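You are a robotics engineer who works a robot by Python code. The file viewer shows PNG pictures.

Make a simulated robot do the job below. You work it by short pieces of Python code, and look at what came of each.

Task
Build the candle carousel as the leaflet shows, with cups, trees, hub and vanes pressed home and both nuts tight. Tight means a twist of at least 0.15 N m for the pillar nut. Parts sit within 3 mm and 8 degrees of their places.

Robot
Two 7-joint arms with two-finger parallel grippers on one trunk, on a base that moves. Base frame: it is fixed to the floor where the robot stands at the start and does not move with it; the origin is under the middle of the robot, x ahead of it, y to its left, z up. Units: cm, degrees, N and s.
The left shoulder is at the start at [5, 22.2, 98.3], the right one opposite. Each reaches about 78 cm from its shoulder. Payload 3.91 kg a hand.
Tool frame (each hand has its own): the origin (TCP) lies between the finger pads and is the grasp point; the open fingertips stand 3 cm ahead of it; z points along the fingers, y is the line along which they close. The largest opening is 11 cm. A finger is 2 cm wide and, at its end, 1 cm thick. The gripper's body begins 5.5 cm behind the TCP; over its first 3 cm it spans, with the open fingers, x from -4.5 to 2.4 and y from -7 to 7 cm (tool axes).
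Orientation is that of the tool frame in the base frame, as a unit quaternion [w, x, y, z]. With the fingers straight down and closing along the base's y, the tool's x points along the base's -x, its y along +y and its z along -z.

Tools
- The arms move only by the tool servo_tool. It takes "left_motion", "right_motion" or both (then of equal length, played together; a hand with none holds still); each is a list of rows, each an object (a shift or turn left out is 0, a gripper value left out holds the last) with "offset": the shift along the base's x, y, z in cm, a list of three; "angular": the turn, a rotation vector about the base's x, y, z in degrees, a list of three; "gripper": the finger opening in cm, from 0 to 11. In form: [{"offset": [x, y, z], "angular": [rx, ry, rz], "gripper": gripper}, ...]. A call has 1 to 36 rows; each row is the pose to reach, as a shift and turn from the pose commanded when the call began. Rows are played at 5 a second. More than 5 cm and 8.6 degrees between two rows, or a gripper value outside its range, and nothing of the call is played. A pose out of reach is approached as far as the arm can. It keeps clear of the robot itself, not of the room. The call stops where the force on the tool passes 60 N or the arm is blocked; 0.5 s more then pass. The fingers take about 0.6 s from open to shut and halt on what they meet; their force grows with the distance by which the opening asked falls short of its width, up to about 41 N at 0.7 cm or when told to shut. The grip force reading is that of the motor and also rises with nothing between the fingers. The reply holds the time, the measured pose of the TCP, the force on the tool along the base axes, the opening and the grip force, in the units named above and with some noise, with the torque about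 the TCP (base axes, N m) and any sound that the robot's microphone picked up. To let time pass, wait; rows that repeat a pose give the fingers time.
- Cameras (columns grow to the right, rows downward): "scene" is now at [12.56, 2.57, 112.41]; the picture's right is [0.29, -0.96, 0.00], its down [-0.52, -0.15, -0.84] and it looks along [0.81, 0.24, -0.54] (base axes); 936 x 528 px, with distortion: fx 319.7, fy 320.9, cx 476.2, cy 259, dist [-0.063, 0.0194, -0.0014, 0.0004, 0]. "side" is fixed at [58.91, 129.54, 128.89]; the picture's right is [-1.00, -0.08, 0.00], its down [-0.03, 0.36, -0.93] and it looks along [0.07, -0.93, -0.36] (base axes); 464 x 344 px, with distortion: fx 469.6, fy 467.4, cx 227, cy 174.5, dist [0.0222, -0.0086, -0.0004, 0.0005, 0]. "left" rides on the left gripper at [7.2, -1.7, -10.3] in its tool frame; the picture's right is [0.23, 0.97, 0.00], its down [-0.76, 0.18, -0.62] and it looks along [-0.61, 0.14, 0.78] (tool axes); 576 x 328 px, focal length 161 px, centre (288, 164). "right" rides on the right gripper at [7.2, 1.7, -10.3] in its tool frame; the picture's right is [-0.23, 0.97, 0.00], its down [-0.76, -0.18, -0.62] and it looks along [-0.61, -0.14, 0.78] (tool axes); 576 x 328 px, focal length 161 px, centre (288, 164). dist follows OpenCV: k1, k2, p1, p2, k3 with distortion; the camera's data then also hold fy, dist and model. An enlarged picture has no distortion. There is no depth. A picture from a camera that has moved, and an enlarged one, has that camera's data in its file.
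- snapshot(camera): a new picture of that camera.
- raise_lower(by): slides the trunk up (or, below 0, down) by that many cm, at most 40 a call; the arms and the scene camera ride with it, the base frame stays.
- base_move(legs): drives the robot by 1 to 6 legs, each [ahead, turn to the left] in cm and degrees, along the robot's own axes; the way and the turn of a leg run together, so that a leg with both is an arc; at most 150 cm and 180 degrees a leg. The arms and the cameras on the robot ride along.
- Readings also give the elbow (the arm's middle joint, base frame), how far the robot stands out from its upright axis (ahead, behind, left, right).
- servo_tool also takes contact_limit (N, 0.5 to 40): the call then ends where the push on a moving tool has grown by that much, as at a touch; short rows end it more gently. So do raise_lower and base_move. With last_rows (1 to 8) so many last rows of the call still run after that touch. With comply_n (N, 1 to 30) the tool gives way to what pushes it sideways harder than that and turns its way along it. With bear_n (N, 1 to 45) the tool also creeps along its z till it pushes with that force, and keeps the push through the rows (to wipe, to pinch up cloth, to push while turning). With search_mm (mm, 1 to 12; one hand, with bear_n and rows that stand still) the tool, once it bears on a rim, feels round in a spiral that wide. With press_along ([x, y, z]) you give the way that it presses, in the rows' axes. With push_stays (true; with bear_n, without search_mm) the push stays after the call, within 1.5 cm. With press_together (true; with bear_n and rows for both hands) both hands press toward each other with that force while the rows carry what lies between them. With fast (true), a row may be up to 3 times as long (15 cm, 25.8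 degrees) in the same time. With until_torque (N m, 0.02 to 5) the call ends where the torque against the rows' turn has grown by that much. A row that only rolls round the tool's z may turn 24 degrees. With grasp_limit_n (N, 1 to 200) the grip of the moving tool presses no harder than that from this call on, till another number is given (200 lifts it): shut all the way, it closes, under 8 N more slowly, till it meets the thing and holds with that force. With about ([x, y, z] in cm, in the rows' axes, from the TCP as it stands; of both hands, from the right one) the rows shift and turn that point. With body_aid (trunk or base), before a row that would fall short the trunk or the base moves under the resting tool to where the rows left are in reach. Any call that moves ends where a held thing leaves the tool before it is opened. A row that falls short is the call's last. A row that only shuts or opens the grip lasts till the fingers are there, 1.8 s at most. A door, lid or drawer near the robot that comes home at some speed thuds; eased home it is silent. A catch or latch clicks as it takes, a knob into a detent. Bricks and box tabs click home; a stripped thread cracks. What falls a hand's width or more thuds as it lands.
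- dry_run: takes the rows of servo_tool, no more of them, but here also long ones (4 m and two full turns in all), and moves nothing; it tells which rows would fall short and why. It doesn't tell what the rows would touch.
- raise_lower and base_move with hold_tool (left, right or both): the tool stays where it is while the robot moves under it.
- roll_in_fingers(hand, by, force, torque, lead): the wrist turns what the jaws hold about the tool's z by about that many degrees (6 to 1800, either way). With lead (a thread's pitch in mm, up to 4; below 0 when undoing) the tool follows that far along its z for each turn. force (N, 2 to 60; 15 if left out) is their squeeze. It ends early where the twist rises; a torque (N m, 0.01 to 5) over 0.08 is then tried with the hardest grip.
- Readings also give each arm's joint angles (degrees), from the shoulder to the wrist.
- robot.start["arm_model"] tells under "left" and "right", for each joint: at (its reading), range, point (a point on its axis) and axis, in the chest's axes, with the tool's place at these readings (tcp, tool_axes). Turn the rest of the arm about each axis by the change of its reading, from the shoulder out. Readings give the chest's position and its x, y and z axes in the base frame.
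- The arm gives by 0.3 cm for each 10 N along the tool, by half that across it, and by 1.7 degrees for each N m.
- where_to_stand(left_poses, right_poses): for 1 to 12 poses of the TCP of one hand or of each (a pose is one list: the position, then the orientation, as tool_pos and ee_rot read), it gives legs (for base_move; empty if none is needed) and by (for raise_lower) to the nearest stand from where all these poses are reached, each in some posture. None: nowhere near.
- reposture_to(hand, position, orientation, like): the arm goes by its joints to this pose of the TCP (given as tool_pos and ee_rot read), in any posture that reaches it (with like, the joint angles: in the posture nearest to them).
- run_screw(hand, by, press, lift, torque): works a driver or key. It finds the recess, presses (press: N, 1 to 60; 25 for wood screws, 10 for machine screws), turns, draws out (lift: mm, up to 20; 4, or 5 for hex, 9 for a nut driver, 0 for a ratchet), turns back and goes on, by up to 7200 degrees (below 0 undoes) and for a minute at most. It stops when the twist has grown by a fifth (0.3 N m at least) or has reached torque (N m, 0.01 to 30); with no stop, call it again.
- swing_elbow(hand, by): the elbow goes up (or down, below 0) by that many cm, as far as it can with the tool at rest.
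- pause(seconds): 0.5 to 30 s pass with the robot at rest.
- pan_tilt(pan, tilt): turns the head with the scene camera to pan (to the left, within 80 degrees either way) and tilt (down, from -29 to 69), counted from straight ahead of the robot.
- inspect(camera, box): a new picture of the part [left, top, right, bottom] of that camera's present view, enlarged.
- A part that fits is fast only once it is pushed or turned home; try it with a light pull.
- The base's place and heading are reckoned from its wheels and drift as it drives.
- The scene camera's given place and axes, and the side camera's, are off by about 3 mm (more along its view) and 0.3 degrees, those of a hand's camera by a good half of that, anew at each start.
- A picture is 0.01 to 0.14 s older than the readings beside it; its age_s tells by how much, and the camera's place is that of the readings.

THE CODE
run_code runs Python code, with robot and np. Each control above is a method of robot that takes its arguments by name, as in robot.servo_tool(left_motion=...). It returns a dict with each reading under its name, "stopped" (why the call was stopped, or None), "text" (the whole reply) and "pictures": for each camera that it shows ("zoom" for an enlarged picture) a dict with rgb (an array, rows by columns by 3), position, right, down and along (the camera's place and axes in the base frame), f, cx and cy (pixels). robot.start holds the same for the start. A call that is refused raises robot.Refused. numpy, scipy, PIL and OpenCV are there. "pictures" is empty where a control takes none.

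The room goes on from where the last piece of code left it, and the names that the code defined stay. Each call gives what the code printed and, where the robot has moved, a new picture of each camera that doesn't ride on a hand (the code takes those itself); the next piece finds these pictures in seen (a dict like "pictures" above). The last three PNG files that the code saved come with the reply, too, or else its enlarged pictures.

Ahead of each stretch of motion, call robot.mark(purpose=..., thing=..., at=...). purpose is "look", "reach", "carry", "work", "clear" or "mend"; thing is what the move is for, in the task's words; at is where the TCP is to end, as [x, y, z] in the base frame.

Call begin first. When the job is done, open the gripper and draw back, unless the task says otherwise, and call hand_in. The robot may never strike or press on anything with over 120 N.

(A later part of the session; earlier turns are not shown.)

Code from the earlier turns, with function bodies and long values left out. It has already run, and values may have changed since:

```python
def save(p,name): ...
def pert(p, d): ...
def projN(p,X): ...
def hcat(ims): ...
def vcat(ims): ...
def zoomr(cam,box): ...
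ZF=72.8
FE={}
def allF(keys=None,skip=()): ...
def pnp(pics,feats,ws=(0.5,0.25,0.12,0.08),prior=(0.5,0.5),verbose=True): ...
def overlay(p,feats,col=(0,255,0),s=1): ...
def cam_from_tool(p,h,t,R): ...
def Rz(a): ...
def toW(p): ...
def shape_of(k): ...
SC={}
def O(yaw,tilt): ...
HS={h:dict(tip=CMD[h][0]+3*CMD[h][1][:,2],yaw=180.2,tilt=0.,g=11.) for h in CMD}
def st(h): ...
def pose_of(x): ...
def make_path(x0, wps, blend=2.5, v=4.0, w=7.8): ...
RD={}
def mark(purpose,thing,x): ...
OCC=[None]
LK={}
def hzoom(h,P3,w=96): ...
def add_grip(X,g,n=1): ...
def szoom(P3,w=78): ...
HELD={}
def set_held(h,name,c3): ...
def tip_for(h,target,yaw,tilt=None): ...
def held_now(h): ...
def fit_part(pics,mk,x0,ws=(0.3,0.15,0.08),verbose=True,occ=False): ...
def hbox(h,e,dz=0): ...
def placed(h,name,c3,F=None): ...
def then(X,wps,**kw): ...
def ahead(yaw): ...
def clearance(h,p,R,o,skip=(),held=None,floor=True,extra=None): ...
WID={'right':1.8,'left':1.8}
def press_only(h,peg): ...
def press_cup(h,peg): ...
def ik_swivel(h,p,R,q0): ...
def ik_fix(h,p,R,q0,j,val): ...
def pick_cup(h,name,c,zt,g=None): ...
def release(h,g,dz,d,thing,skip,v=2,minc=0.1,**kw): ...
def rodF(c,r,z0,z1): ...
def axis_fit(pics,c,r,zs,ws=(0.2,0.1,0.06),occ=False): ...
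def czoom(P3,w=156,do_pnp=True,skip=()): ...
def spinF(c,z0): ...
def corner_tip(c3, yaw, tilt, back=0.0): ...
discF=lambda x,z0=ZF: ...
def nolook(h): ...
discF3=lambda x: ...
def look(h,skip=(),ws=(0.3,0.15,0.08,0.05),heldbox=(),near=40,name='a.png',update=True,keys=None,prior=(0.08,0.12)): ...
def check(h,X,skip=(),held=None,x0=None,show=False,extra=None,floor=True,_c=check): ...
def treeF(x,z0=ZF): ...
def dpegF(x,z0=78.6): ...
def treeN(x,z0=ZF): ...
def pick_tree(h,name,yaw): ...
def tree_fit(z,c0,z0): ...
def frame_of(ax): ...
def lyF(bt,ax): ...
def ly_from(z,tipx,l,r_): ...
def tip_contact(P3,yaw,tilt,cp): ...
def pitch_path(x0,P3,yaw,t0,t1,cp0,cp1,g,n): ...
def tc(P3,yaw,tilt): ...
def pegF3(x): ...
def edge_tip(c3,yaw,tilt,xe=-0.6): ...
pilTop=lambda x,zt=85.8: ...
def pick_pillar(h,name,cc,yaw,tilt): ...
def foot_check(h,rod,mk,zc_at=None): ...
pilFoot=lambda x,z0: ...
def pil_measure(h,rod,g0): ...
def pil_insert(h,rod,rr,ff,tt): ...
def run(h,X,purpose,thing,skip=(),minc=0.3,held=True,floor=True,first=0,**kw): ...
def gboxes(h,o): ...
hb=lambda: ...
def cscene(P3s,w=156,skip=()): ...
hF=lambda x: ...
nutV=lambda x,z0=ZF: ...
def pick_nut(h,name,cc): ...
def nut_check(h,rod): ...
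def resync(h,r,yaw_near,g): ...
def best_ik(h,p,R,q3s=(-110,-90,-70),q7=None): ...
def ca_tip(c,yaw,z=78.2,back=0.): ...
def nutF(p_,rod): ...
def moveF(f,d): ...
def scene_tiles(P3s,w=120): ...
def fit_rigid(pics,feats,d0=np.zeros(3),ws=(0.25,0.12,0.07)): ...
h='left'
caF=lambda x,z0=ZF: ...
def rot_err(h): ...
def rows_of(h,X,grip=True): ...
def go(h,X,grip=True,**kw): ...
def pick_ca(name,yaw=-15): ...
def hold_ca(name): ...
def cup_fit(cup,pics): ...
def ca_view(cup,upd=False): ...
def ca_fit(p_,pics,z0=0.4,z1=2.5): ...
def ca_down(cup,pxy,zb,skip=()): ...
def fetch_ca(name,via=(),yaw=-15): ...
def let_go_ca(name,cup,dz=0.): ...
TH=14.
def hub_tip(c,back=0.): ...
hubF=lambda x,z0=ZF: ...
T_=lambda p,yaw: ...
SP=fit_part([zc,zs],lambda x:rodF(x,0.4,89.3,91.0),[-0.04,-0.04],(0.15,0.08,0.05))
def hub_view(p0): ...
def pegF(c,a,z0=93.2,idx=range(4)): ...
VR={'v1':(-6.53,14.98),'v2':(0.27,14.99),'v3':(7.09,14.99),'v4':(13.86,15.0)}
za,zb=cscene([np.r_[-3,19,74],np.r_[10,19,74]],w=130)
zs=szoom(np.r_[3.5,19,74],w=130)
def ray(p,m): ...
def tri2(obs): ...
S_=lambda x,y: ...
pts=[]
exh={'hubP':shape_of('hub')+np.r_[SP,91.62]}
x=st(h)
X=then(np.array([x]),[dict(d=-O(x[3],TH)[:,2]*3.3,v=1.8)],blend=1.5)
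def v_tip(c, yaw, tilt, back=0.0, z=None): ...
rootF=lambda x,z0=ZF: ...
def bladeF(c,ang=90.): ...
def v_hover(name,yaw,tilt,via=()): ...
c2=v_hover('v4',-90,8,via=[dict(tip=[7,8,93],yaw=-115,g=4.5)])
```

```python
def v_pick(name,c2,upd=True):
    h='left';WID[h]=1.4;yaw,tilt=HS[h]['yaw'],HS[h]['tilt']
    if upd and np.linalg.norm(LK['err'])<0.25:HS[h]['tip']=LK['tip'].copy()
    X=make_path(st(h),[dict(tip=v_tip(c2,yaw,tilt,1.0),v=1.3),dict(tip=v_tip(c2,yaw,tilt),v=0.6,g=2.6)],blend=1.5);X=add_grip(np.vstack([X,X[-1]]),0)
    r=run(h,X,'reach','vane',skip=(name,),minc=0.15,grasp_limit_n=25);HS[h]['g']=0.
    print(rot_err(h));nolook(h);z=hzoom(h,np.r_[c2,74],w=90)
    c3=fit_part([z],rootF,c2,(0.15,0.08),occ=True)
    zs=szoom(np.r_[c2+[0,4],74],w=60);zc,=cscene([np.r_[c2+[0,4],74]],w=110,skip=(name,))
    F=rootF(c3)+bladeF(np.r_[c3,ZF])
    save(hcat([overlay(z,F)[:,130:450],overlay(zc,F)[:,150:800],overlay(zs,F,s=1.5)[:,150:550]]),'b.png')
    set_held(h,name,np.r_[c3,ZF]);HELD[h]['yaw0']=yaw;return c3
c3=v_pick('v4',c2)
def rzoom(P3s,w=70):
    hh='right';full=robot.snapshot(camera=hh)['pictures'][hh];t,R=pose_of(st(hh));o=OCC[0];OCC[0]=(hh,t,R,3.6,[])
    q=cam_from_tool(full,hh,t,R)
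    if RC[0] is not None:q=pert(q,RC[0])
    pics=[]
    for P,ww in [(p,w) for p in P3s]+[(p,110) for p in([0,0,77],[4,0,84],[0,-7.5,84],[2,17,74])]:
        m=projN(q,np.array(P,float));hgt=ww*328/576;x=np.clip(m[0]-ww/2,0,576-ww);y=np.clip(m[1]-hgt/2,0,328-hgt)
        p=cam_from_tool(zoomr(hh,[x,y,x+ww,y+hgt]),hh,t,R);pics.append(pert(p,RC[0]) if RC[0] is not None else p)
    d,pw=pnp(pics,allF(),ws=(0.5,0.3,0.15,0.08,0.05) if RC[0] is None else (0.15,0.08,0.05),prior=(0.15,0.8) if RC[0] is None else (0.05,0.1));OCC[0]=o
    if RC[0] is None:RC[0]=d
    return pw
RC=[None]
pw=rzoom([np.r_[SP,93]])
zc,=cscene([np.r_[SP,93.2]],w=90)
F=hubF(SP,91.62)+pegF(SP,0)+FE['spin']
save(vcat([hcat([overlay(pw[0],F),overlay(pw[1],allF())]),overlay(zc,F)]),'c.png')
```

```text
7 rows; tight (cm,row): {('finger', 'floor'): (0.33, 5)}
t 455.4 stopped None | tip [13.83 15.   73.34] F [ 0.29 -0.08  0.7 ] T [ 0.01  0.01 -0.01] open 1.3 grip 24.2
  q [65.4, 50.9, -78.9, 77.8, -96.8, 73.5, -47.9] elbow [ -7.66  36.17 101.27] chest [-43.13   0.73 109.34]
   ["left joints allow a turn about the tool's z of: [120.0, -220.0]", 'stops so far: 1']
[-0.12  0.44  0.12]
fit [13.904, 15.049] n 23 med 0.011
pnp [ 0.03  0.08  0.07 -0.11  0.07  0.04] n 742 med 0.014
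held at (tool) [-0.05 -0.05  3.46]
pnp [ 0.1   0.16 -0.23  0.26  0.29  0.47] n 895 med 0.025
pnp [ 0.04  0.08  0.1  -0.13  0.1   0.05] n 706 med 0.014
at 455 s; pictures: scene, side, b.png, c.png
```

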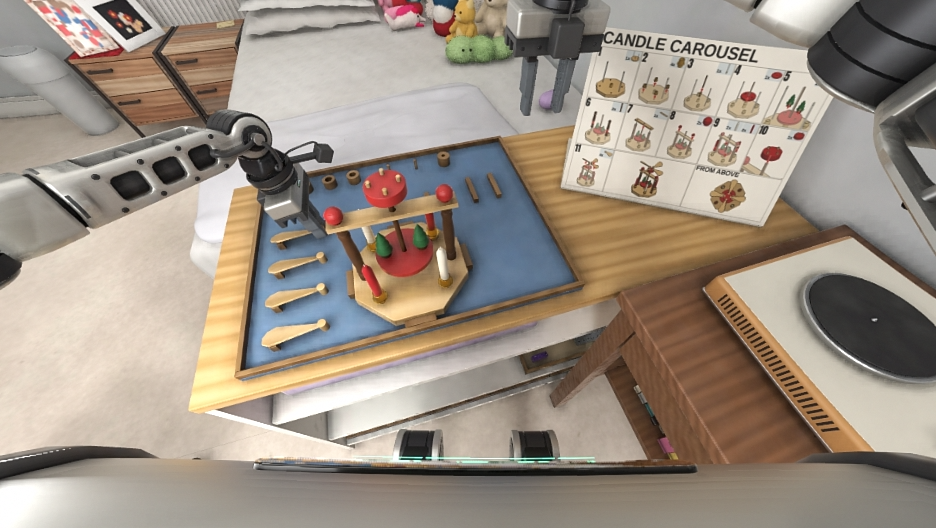

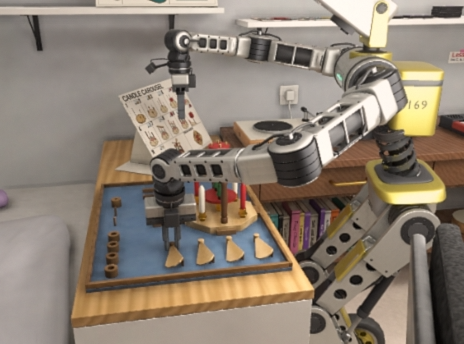

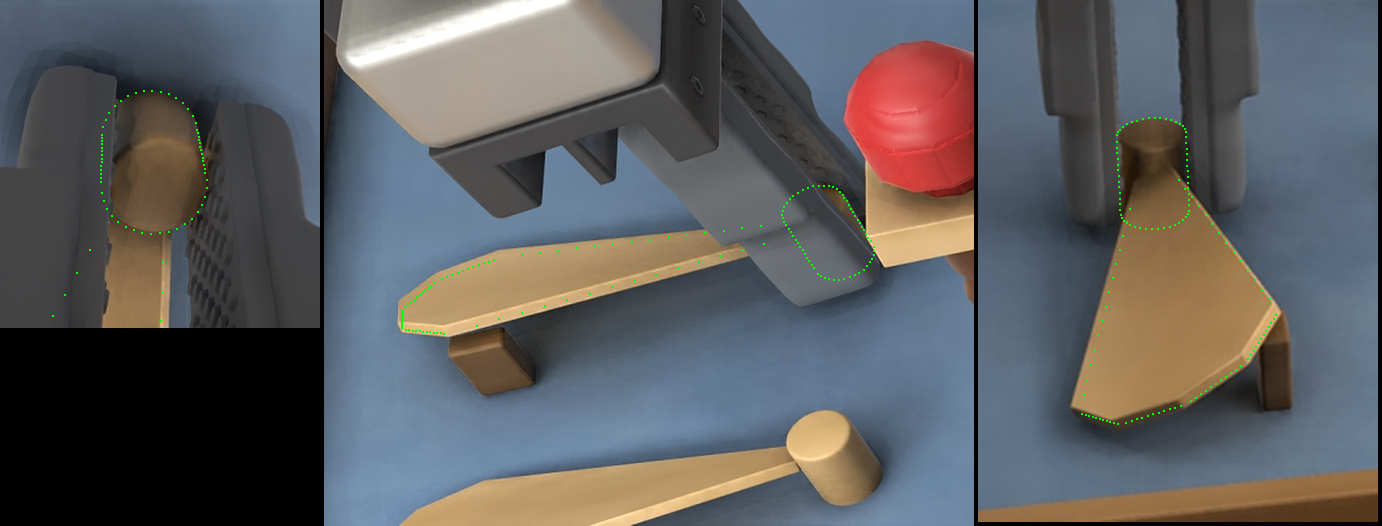

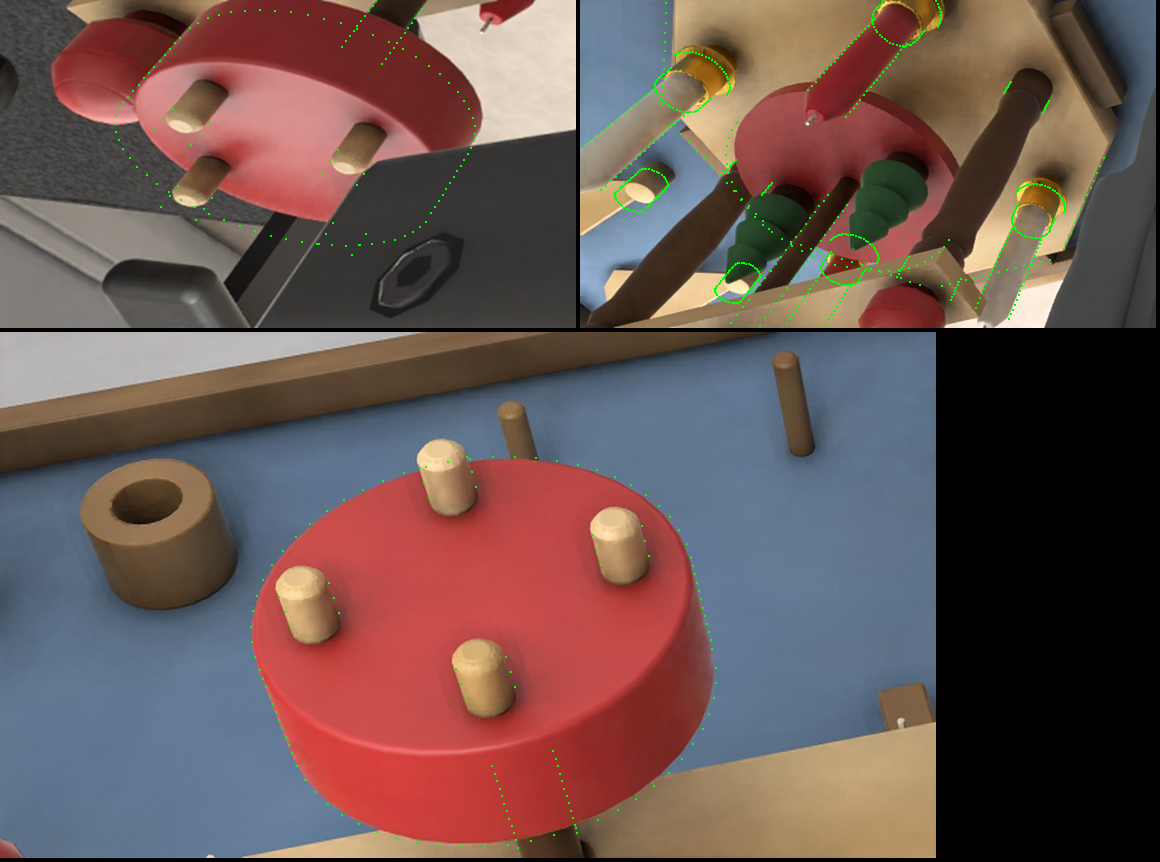

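```python
HELD[h]['pt'][1]=0.
HUB=[SP.copy(),-0.3]
def peg(i):return HUB[0]+1.9*ahead(HUB[1]+90*i)[:2]
def v_view(i,ang):
    h='left';c=peg(i);nolook(h);p_=held_now(h);print('held',p_,'peg',c)
    z=hzoom(h,p_+[0,0,0.3],w=70);zs=szoom(np.r_[c,94.3],w=40);zc,=cscene([np.r_[c,94.3]],w=90)
    F=rootF(p_,p_[2])+pegF(HUB[0],HUB[1])+hubF(HUB[0],91.62)+bladeF(p_,ang)
    save(hcat([overlay(z,F,s=1.6)[:,230:700],overlay(zc,F)[:,220:720],overlay(zs,F,s=1.5)[:,130:580]]),'b.png');return p_,z,zc,zs
T_=lambda p,yaw:tip_for(h,p,yaw)
c=peg(0);YP=-180+HUB[1]
X=make_path(st(h),[dict(d=[0,0,3],v=1.6),dict(tip=T_([10,9,91],-135),yaw=-135),dict(tip=T_(np.r_[c+[2.5,2.5],95.8],-168),yaw=-168,v=3),dict(tip=T_(np.r_[c,95.6],YP),yaw=YP,v=2),dict(tip=T_(np.r_[c,94.45],YP),v=0.8)],blend=1.8)
r=run(h,X,'carry','vane',minc=0.3)
p_,z,zc,zs=v_view(0,HUB[1])
```

```text
17 rows; tight (cm,row): {('finger', 'floor'): (0.56, 1), ('held', 'hub'): (0.44, 17)}
t 459.3 stopped None | tip [ 1.96 -0.08 94.92] F [ 0.42 -0.74 -0.5 ] T [-0.03  0.01  0.01] open 1.3 grip 23.3
  q [93.7, 33.1, -80.8, 93.4, -77.8, 102.8, -101.0] elbow [ -2.8   26.96 111.13] chest [-43.24   0.77 108.97]
   ["left joints allow a turn about the tool's z of: [70.0, -280.0]", 'stops so far: 1']
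held [ 1.86 -0.04 94.45] peg [ 1.86 -0.04]
pnp [ 0.07  0.09  0.13 -0.16  0.13  0.06] n 711 med 0.014
at 459 s; pictures: scene, side, b.png
```

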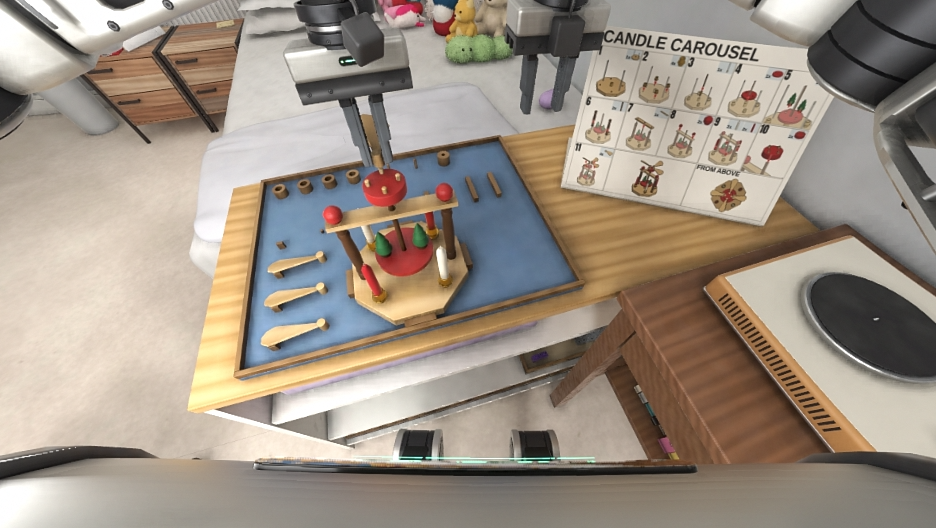

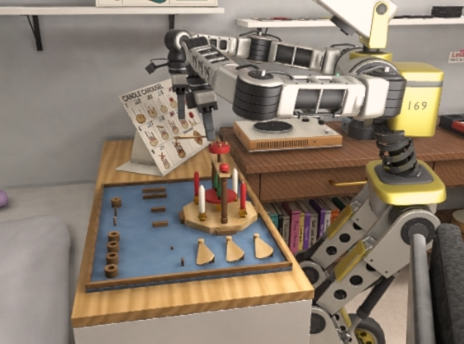

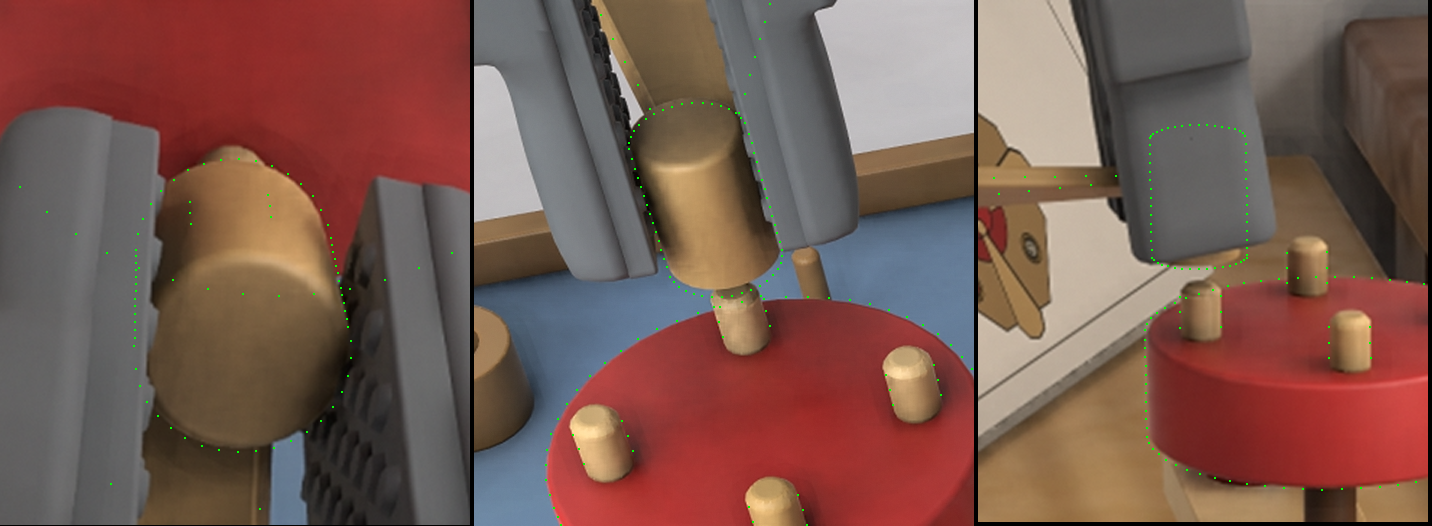

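```python
def hubAll(c,a,idx=range(4),roots=()):
    F=hubF(c,91.62)
    for i in idx:
        p=np.array(c[:2])+1.9*ahead(a+90*i)[:2];F+=[('cyl',p,0.3,93.3,93.85),('circ',np.r_[p,93.22],0.3,'near')]
    for i in roots:
        p=np.array(c[:2])+1.9*ahead(a+90*i)[:2];F+=rootF(p,93.22)
    return F
def v_rel(i,free,roots=(),hz=True):
    # hand camera: hub pose (x,y,z,angle) and root (x,y,z) in one picture
    h='left';nolook(h);p_=held_now(h);occ=OCC[0]
    z=hzoom(h,np.r_[(p_[:2]+HUB[0])/2,93.6],w=150)
    OCC[0]=occ[:4]+(hbox(h,[0.75,0.75,0.95],0.9),)
    a=HUB[1]
    hb=fit_part([z],lambda x:[moveF(f,[x[0],x[1],0]) if False else f for f in shiftF(hubAll([0,0],a,[k for k in free if k!=i],roots),x-[0,0,91.62])],np.r_[HUB[0],91.62],(0.2,0.1,0.05),occ=True)
    OCC[0]=occ;z2=hzoom(h,p_+[0,0,0.9],w=70)
    rt=fit_part([z2],lambda x:rootF(x,p_[2]),p_[:2],(0.12,0.06),occ=True)
    F=shiftF(hubAll([0,0],a,free,roots),hb-[0,0,91.62])+rootF(rt,p_[2])
    save(overlay(z,F,s=2),'a.png');pg=hb[:2]+1.9*ahead(a+90*i)[:2]
    print('root minus peg',rt-pg,'root bottom over hub top',p_[2]-hb[2]-1.6);return rt-pg,p_[2]-hb[2]-1.6
def shiftF(F,d):
    out=[]
    for f in F:
        if f[0]=='circ':out.append(('circ',np.array(f[1],float)+d)+tuple(f[2:]))
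        elif f[0]=='cyl':out.append(('cyl',np.array(f[1][:2],float)+d[:2],f[2],f[3]+d[2],f[4]+d[2]))
        else:out.append(('seg',f[1]+d,f[2]+d)+tuple(f[3:]))
    return out
e,hgt=v_rel(0,[0,1,2,3])
OCC[0]=(h,LK['t'],LK['R'],1.3,[])
rt=fit_part([zc,zs],lambda x:rootF(x,x[2]),p_,(0.12,0.06),occ=True);OCC[0]=None
pg=fit_part([zc,zs],lambda x:rodF(x,0.3,93.3,93.8),peg(0),(0.12,0.06));print(rt[:2]-pg)
```

```text
fit [-0.118, -0.051, 91.479] n 95 med 0.006
fit [1.853, -0.087] n 22 med 0.01
root minus peg [ 0.07 -0.03] root bottom over hub top 1.3712292030777689
fit [1.945, -0.078, 94.477] n 41 med 0.005
fit [1.845, -0.034] n 23 med 0.003
[ 0.1  -0.04]
at 459 s; pictures: a.png
```

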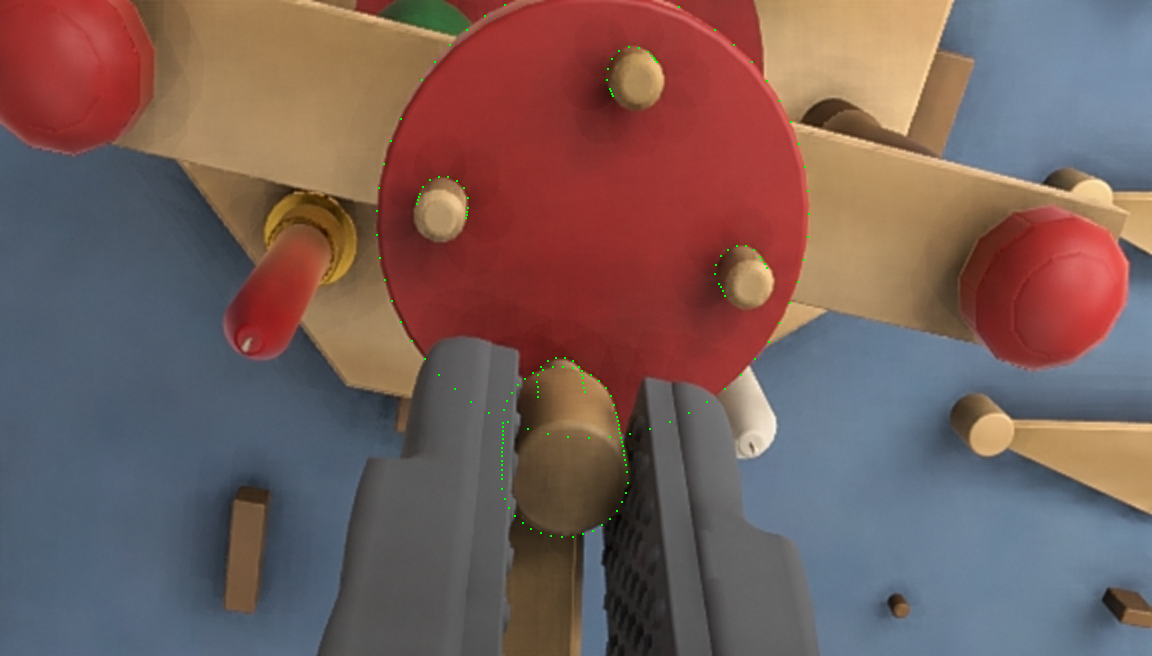

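```python
def v_down(i,e,zb,ang):
    h='left';HS[h]['tip']=HS[h]['tip']+(np.r_[peg(i)+e,zb]-held_now(h));nolook(h)
    X=make_path(st(h),[dict(d=[-e[0],-e[1],-(zb-94.2)],n=1.5),dict(d=[0,0,-(94.2-93.08)],v=0.17)],blend=1.0)
    z0_=toW(RD['left_tool_pos'])[2];t0=HS[h]['tip'].copy()
    mark('carry','vane',X[-1]);r=go(h,X,contact_limit=4.5);dz=z0_-toW(RD['left_tool_pos'])[2];print('went down',dz,'bottom',zb-dz)
    if r['stopped']:HS[h]['tip']=t0+[-e[0],-e[1],-dz-0.05]
    return r,zb-dz
def v_press(i,ang,to=92.75):
    h='left';nolook(h)
    X=make_path(st(h),[dict(d=[0,0,to-held_now(h)[2]],v=0.12)],blend=1.0);X=np.vstack([X,X[-1],X[-1]])
    mark('work','vane',X[-1]);r=go(h,X,contact_limit=18);return r
def v_shot(i,ang,zb=93.22):
    c=peg(i);p_=np.r_[c,zb];OCC[0]=None
    zs=szoom(np.r_[c+3*ahead(ang)[:2],94],w=70);zc,=cscene([np.r_[c+2*ahead(ang)[:2],94]],w=150)
    F=rootF(p_,p_[2])+pegF(HUB[0],HUB[1])+hubF(HUB[0],91.62)+bladeF(p_,ang)
    save(hcat([overlay(zc,F)[:,120:820],overlay(zs,F,s=1.5)]),'b.png')
r,zb=v_down(0,np.array([0.085,-0.02]),94.5,HUB[1])
if zb<93.4:r=v_press(0,HUB[1])
v_shot(0,HUB[1])
```

```text
t 461.4 stopped None | tip [ 1.81 -0.03 93.71] F [-0.1  -0.39  2.6 ] T [ 0.03  0.03 -0.01] open 1.3 grip 24.4
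  q [92.4, 33.4, -81.3, 94.1, -78.9, 101.6, -100.9] elbow [ -2.79  27.33 110.57] chest [-43.26   0.78 108.98]
   ["left joints allow a turn about the tool's z of: [70.0, -280.0]", 'heard: snap', 'stops so far: 1']
went down 1.210000000000008 bottom 93.28999999999999
t 462.8 stopped None | tip [ 2.01 -0.12 93.65] F [ 1.21 -0.12  7.6 ] T [ 0.01  0.08 -0.01] open 1.29 grip 24.2
  q [92.4, 33.5, -81.3, 94.0, -79.1, 101.5, -101.0] elbow [ -2.67  27.3  110.35] chest [-43.28   0.77 108.98]
   ["left joints allow a turn about the tool's z of: [70.0, -280.0]", 'stops so far: 1']
pnp [ 0.08  0.11  0.15 -0.18  0.15  0.06] n 782 med 0.014
at 463 s; pictures: scene, side, b.png
```

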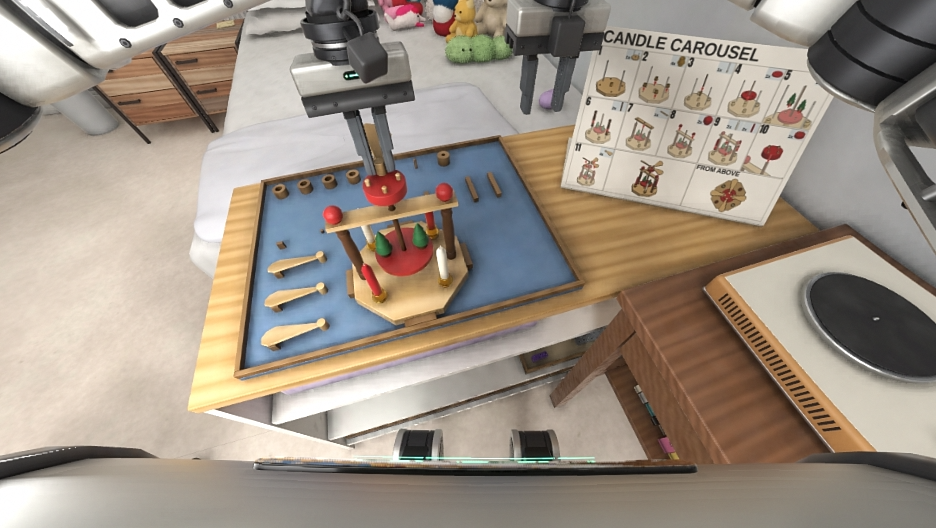

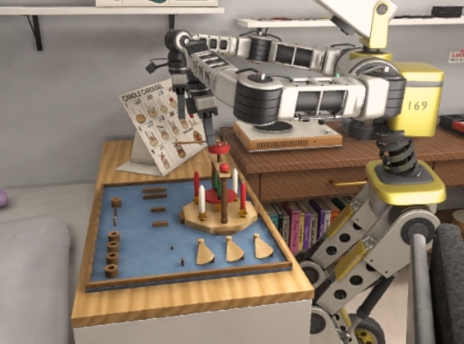

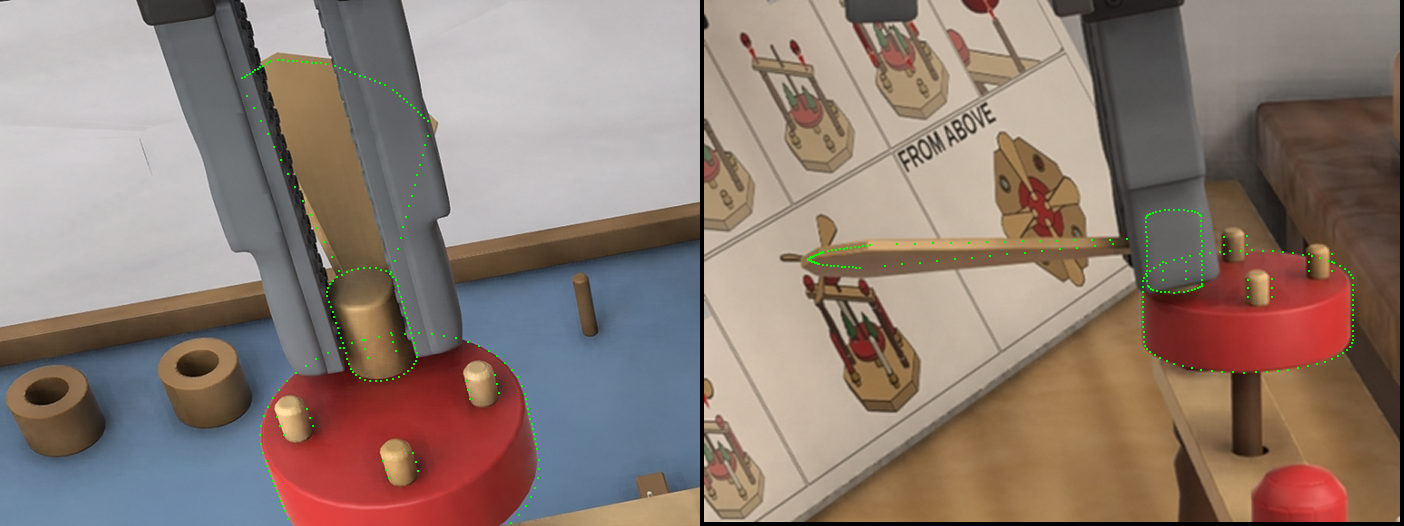

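```python
def v_let_go(name,i,ang,g=2.4):
    h='left';nolook(h);dz=max(0,93.2-held_now(h)[2])
    SC[name]=shape_of('v')@Rz(ang-90).T+np.r_[peg(i),93.22];HELD.pop(h,None)
    x=st(h);x[2]+=dz;a=x.copy();x[5]=g
    X=then(np.array([a,x] if dz>0.25 else [x]),[dict(d=-O(x[3],x[4])[:,2]*2.8,v=1.6)],blend=1.5)
    return run(h,X,'clear','vane',skip=(name,),minc=0.05,first=1)
r=v_let_go('v4',0,HUB[1])
c2=v_hover('v3',-90,8,via=[dict(tip=[5,7,96.5],yaw=-150),dict(tip=[7.2,14.5,89],yaw=-110)])
zc,=cscene([np.r_[SP+[3,0],94]],w=170);OCC[0]=None
save(overlay(zc,rootF(peg(0),93.22)+pegF(HUB[0],HUB[1])+hubF(HUB[0],91.62)+bladeF(np.r_[peg(0),93.22],HUB[1])),'c.png')
```

```text
6 rows; tight (cm,row): {('finger', 'hub'): (-0.45, 1)}
Traceback (most recent call last):
  File "code161", line 7, in <module>
    r=v_let_go('v4',0,HUB[1])
  File "code161", line 6, in v_let_go
    return run(h,X,'clear','vane',skip=(name,),minc=0.05,first=1)
  File "code95", line 4, in run
    assert min(a[0] for a in o[first:])>=minc,'too tight'
           ^^^^^^^^^^^^^^^^^^^^^^^^^^^^^^^^^^
AssertionError: too tight
at 463 s; pictures: none, as the robot has not moved
```

```python
def cylC(c,r,z0,z1,n=24,nz=5,cap=True):
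    a=np.linspace(0,2*np.pi,n,endpoint=False);P=[np.c_[c[0]+r*np.cos(a),c[1]+r*np.sin(a),np.full(n,z)] for z in np.linspace(z0,z1,nz)]
    if cap:P+=[np.c_[c[0]+q*np.cos(a),c[1]+q*np.sin(a),np.full(n,z1)] for q in np.arange(0,r,0.3)]
    return np.vstack(P)
def hub_cloud():SC['hub']=np.vstack([cylC(HUB[0],2.7,91.62,93.22,48)]+[cylC(peg(i),0.3,93.22,94.0,12) for i in range(4)])
hub_cloud()
HELD[h]=dict(name='v4',pt=np.array([-0.05,0,3.46]),axis=O(0,8)[2].copy(),cloud=np.zeros((1,3)))
nolook(h);print(held_now(h))
r=v_let_go('v4',0,HUB[1])
c2=v_hover('v3',-90,8,via=[dict(tip=[5,7,96.5],yaw=-150),dict(tip=[7.2,14.5,89],yaw=-110)])
zc,=cscene([np.r_[SP+[3,0],94]],w=170);OCC[0]=None
save(overlay(zc,rootF(peg(0),93.22)+pegF(HUB[0],HUB[1])+hubF(HUB[0],91.62)+bladeF(np.r_[peg(0),93.22],HUB[1])),'c.png')
```

```text
[ 1.86 -0.04 92.75]
6 rows; tight (cm,row): {('finger', 'hub'): (0.12, 1)}
t 464.4 stopped None | tip [ 2.16  0.07 96.4 ] F [-0.16  0.56  0.9 ] T [ 0.01 -0.02  0.01] open 2.42 grip 0.1
  q [97.9, 32.9, -83.6, 91.8, -74.7, 102.3, -102.0] elbow [ -3.    27.14 112.92] chest [-43.16   0.77 108.91]
   ["left joints allow a turn about the tool's z of: [70.0, -300.0]", 'stops so far: 1']
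16 rows; tight (cm,row): {('finger', 'v4'): (1.35, 3)}
t 467.9 stopped None | tip [ 7.01 15.42 76.04] F [-0.32 -0.43  1.1 ] T [-0.02  0.04  0.01] open 2.8 grip 0.1
  q [76.4, 62.0, -94.5, 99.7, -94.1, 68.4, -35.4] elbow [ -9.93  40.23 105.69] chest [-43.17   0.69 109.52]
   ["left joints allow a turn about the tool's z of: [130.0, -200.0]", 'stops so far: 1']
pnp [ 0.04 -0.03  0.04 -0.01  0.39  0.04] n 158 med 0.01
tip seen [7.031, 15.398, 76.085] minus believed [-0.059, -0.037, 0.051] tiles 4
fit [7.069, 14.993] n 92 med 0.006
pnp [ 0.08  0.1   0.12 -0.15  0.13  0.06] n 764 med 0.014
at 468 s; pictures: scene, side, a.png, b.png, c.png
```

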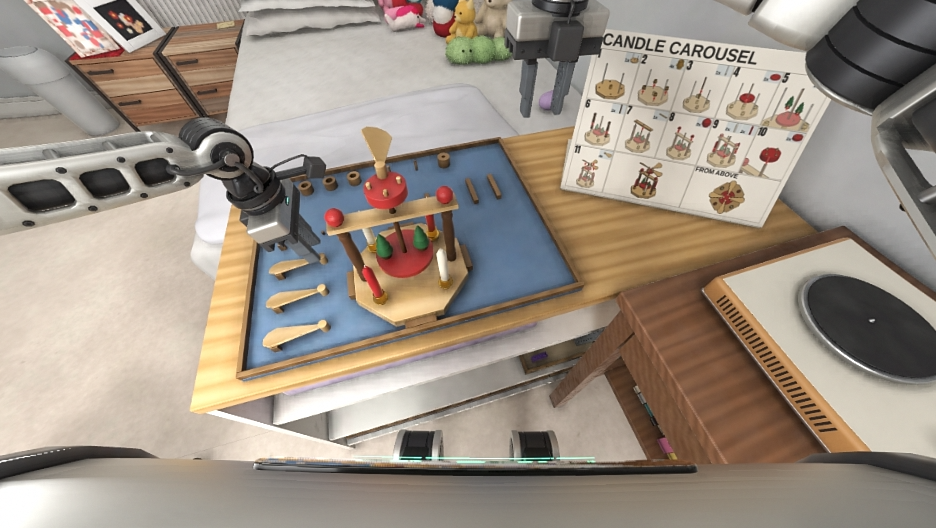

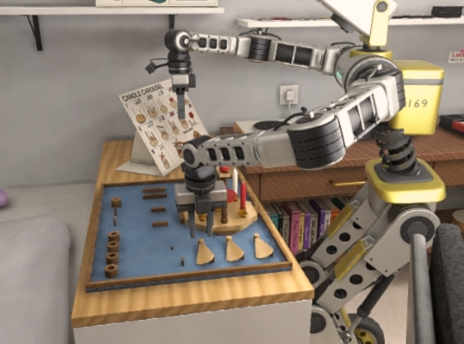

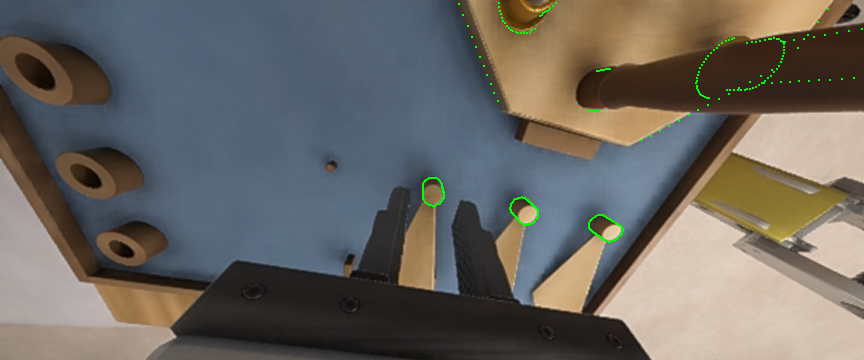

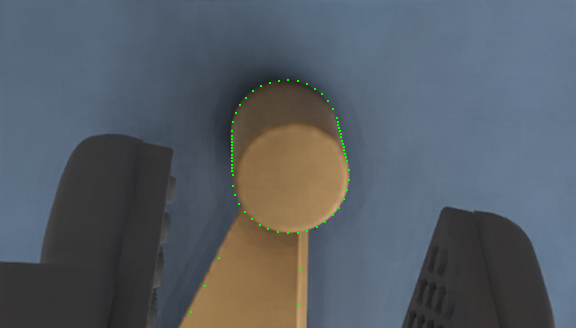

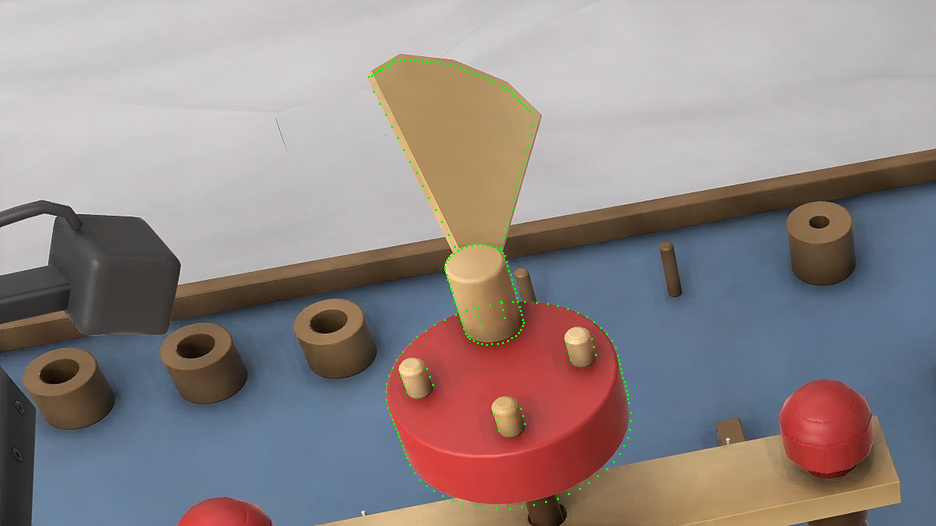

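```python
c3=v_pick('v3',c2);HELD[h]['pt'][1]=0.
import shutil;shutil.copy('b.png','c.png')
HUB[0]=np.array([0.0,-0.02])
c=peg(2);YP=0+HUB[1]
X=make_path(st(h),[dict(d=[0,0,3],v=1.6),dict(tip=T_([6,14,90],-70),yaw=-70),dict(tip=T_([3,9,95.5],-40),yaw=-40),dict(tip=T_(np.r_[c+[0.3,2.0],96],-8),yaw=-8,v=3),dict(tip=T_(np.r_[c,95.6],YP),yaw=YP,v=2),dict(tip=T_(np.r_[c,94.45],YP),v=0.8)],blend=1.8)
r=run(h,X,'carry','vane',minc=0.3)
p_,z,zc,zs=v_view(2,HUB[1]+180)
e,hgt=v_rel(2,[1,2,3],roots=(0,))
```

```text
7 rows; tight (cm,row): {('finger', 'floor'): (0.33, 5)}
t 470.0 stopped None | tip [ 6.96 15.18 73.15] F [-0.72  1.54  0.2 ] T [ 0.01 -0.   -0.01] open 1.33 grip 22.3
  q [73.1, 60.1, -95.4, 97.3, -96.3, 64.7, -35.5] elbow [ -9.34  39.63 104.4 ] chest [-43.17   0.69 109.52]
   ["left joints allow a turn about the tool's z of: [130.0, -200.0]", 'stops so far: 1']
[-0.08  0.17 -0.03]
fit [7.071, 15.001] n 23 med 0.004
pnp [ 0.09  0.11  0.13 -0.17  0.14  0.06] n 686 med 0.014
held at (tool) [-0.02 -0.    3.46]
18 rows; tight (cm,row): {('finger', 'floor'): (0.55, 1), ('held', 'hub'): (0.58, 18)}
t 473.9 stopped None | tip [-1.75 -0.1  94.84] F [0.12 0.07 0.3 ] T [ 0.01 -0.   -0.02] open 1.33 grip 22.3
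  q [102.9, 36.5, -90.0, 115.5, -85.3, 92.8, 95.5] elbow [ -3.87  28.77 115.09] chest [-43.16   0.83 109.34]
   ["left joints allow a turn about the tool's z of: [260.0, -80.0]", 'stops so far: 1']
held [-1.9  -0.01 94.45] peg [-1.9  -0.01]
pnp [ 0.05  0.09  0.12 -0.16  0.13  0.08] n 592 med 0.016
fit [-0.052, 0.043, 91.686] n 161 med 0.009
fit [-1.896, -0.015] n 21 med 0.003
root minus peg [ 0.06 -0.07] root bottom over hub top 1.1644929649272995
at 474 s; pictures: scene, side, c.png, b.png, a.png
```

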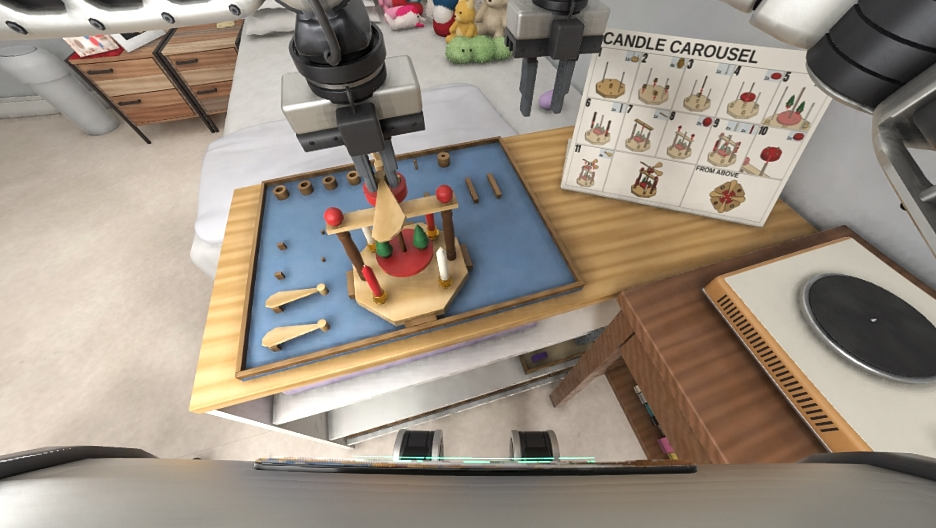

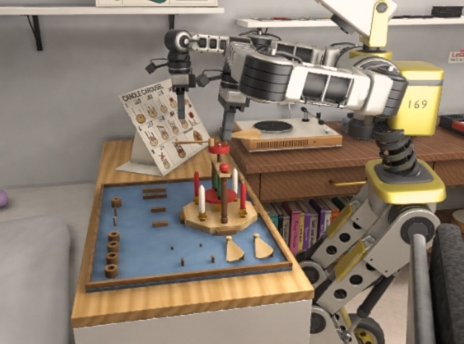

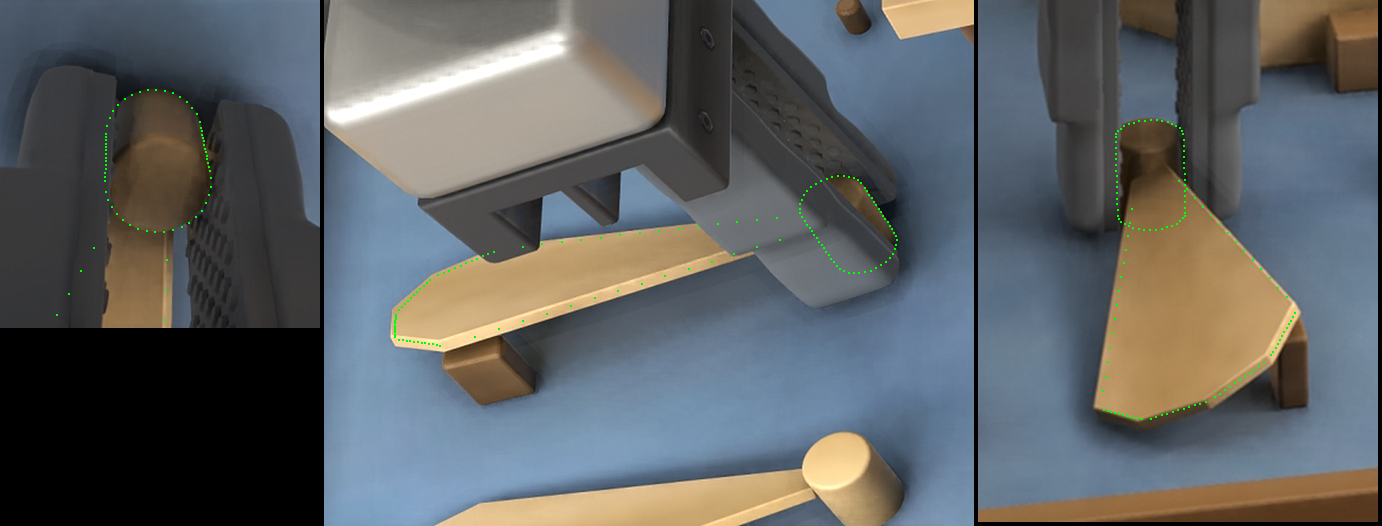

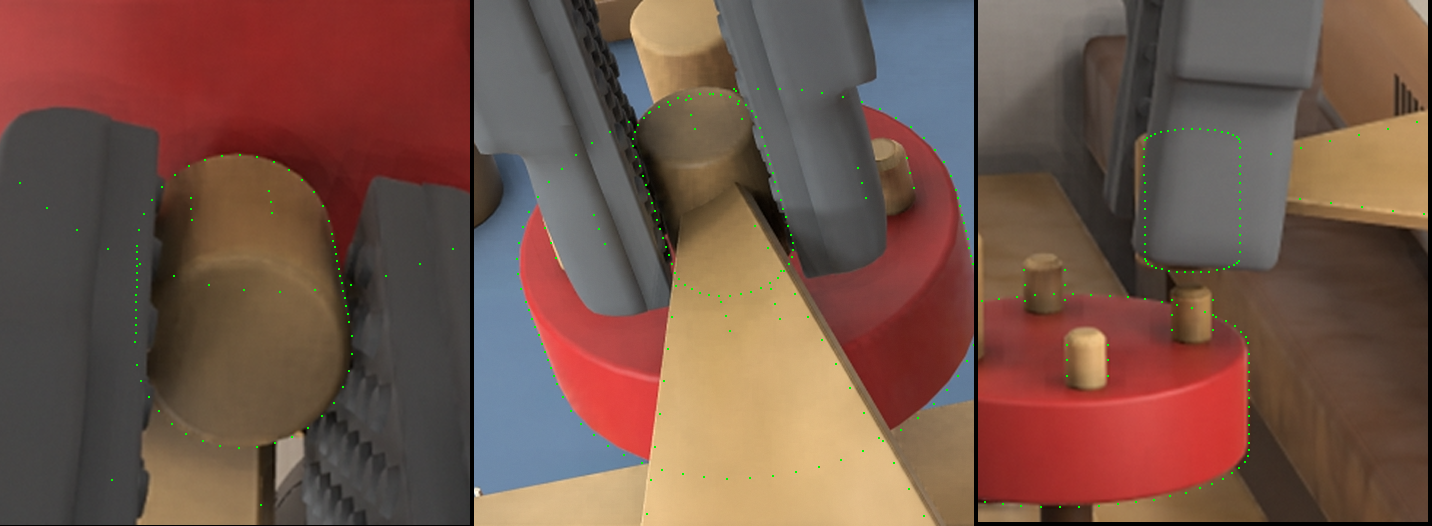

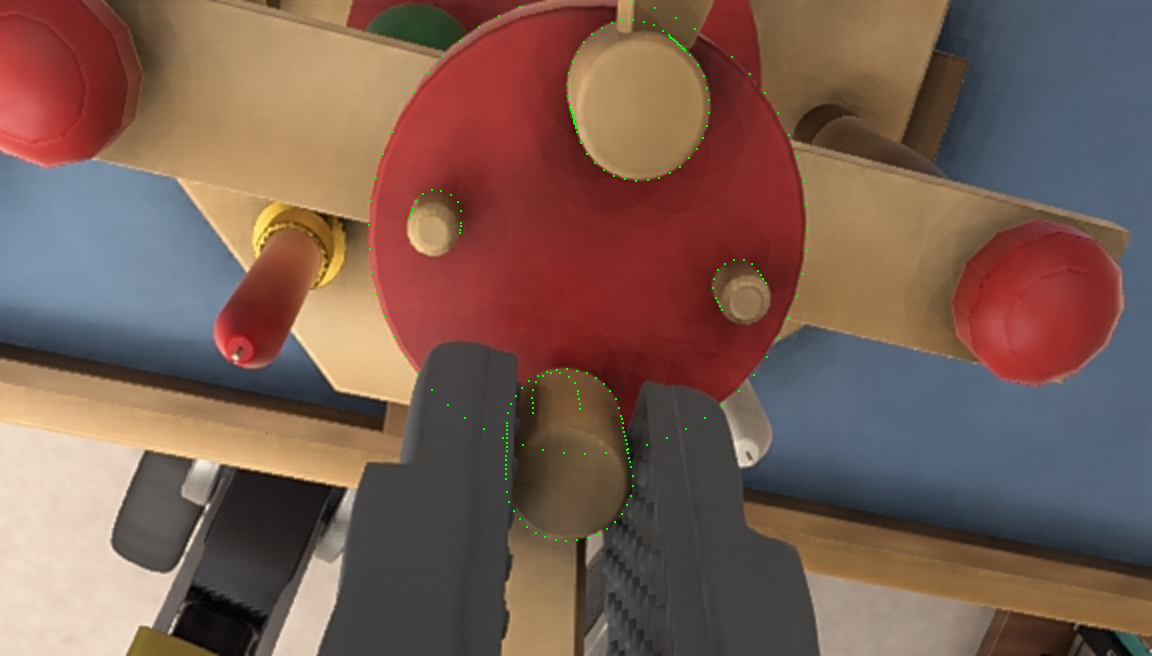

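```python
def v_seat(i,e,zb,ang):
    r,zb=v_down(i,np.array(e),zb,ang)
    if 'snap' not in r['text'] and zb<93.4:r=v_press(i,ang)
    v_shot(i,ang);return r
r=v_seat(2,[0.09,-0.06],94.44,HUB[1]+180)
```

```text
t 476.2 stopped None | tip [-1.91  0.02 93.47] F [-0.3  -0.33  2.  ] T [ 0.03 -0.02  0.02] open 1.33 grip 21.7
  q [101.6, 36.8, -90.9, 116.4, -87.0, 91.7, 96.0] elbow [ -3.76  28.78 114.53] chest [-43.17   0.84 109.34]
   ["left joints allow a turn about the tool's z of: [260.0, -70.0]", 'heard: snap', 'stops so far: 1']
went down 1.3699999999999903 bottom 93.07000000000001
pnp [-0.18 -0.   -0.16  0.   -0.17  0.04] n 751 med 0.014
at 476 s; pictures: scene, side, b.png
```

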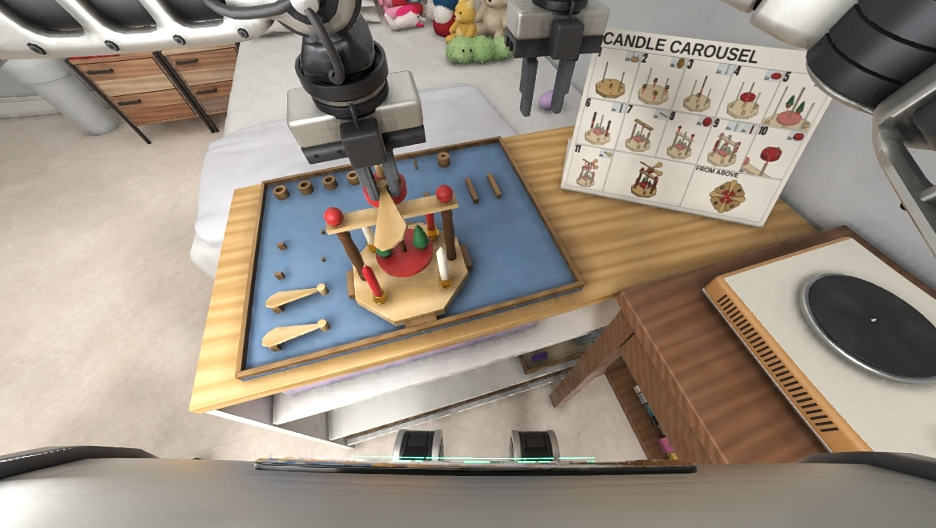

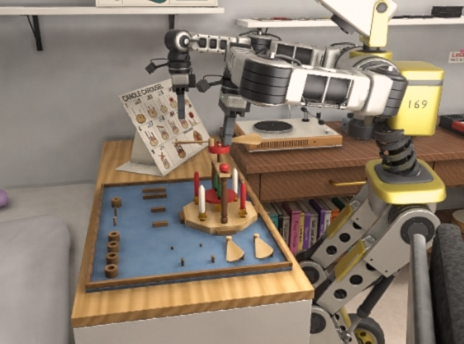

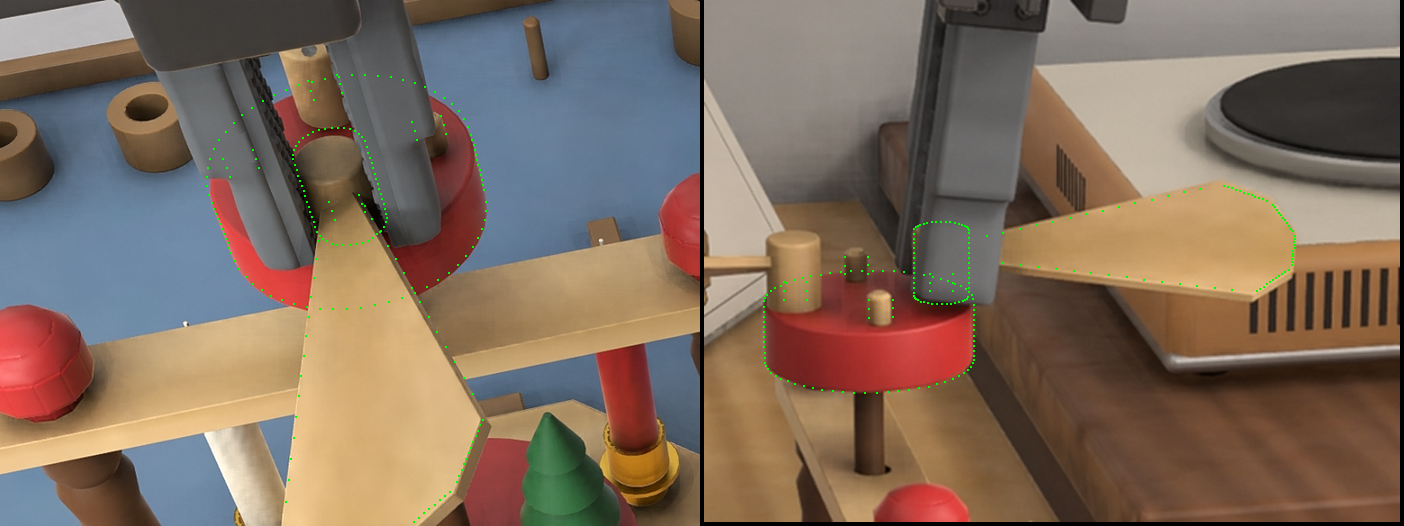

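```python
r=v_let_go('v3',2,HUB[1]+180)
c2=v_hover('v2',90,-10,via=[dict(tip=[-1.8,8,96.8],yaw=35,tilt=0),dict(tip=[0,16.5,91],yaw=72,tilt=-7)])
zc,=cscene([np.r_[SP,94]],w=240);OCC[0]=None
def vanesF(idx):return sum([rootF(peg(i),93.22)+bladeF(np.r_[peg(i),93.22],HUB[1]+90*i) for i in idx],[])
save(overlay(zc,vanesF([0,2])+pegF(HUB[0],HUB[1])+hubF(HUB[0],91.62)),'c.png')
```

```text
5 rows; tight (cm,row): {('finger', 'hub'): (0.28, 1)}
t 477.5 stopped None | tip [-2.45  0.04 96.4 ] F [-0.42 -0.4   0.4 ] T [ 0.03 -0.02  0.  ] open 2.4 grip 0.1
  q [104.4, 36.5, -88.3, 115.9, -83.1, 94.6, 96.0] elbow [ -4.17  28.95 115.63] chest [-43.16   0.83 109.34]
   ["left joints allow a turn about the tool's z of: [260.0, -80.0]", 'stops so far: 1']
16 rows; tight (cm,row): {('finger', 'v3'): (1.41, 2)}
t 481.0 stopped None | tip [ 0.26 15.59 76.01] F [ 0.26 -0.18 -0.5 ] T [ 0.02 -0.03  0.  ] open 2.82 grip 0.1
  q [78.2, 70.4, -101.0, 116.6, -99.9, 63.1, 154.1] elbow [-13.    43.43 107.13] chest [-43.1    0.79 109.69]
   ["left joints allow a turn about the tool's z of: [320.0, -10.0]", 'stops so far: 1']
pnp [ 0.07 -0.02 -0.03  0.35 -0.   -0.39] n 74 med 0.006
tip seen [0.278, 15.554, 75.957] minus believed [0.008, 0.043, -0.089] tiles 3
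fit [0.286, 14.984] n 78 med 0.003
pnp [ 0.08  0.11  0.15 -0.18  0.16  0.08] n 811 med 0.015
at 481 s; pictures: scene, side, a.png, b.png, c.png
```

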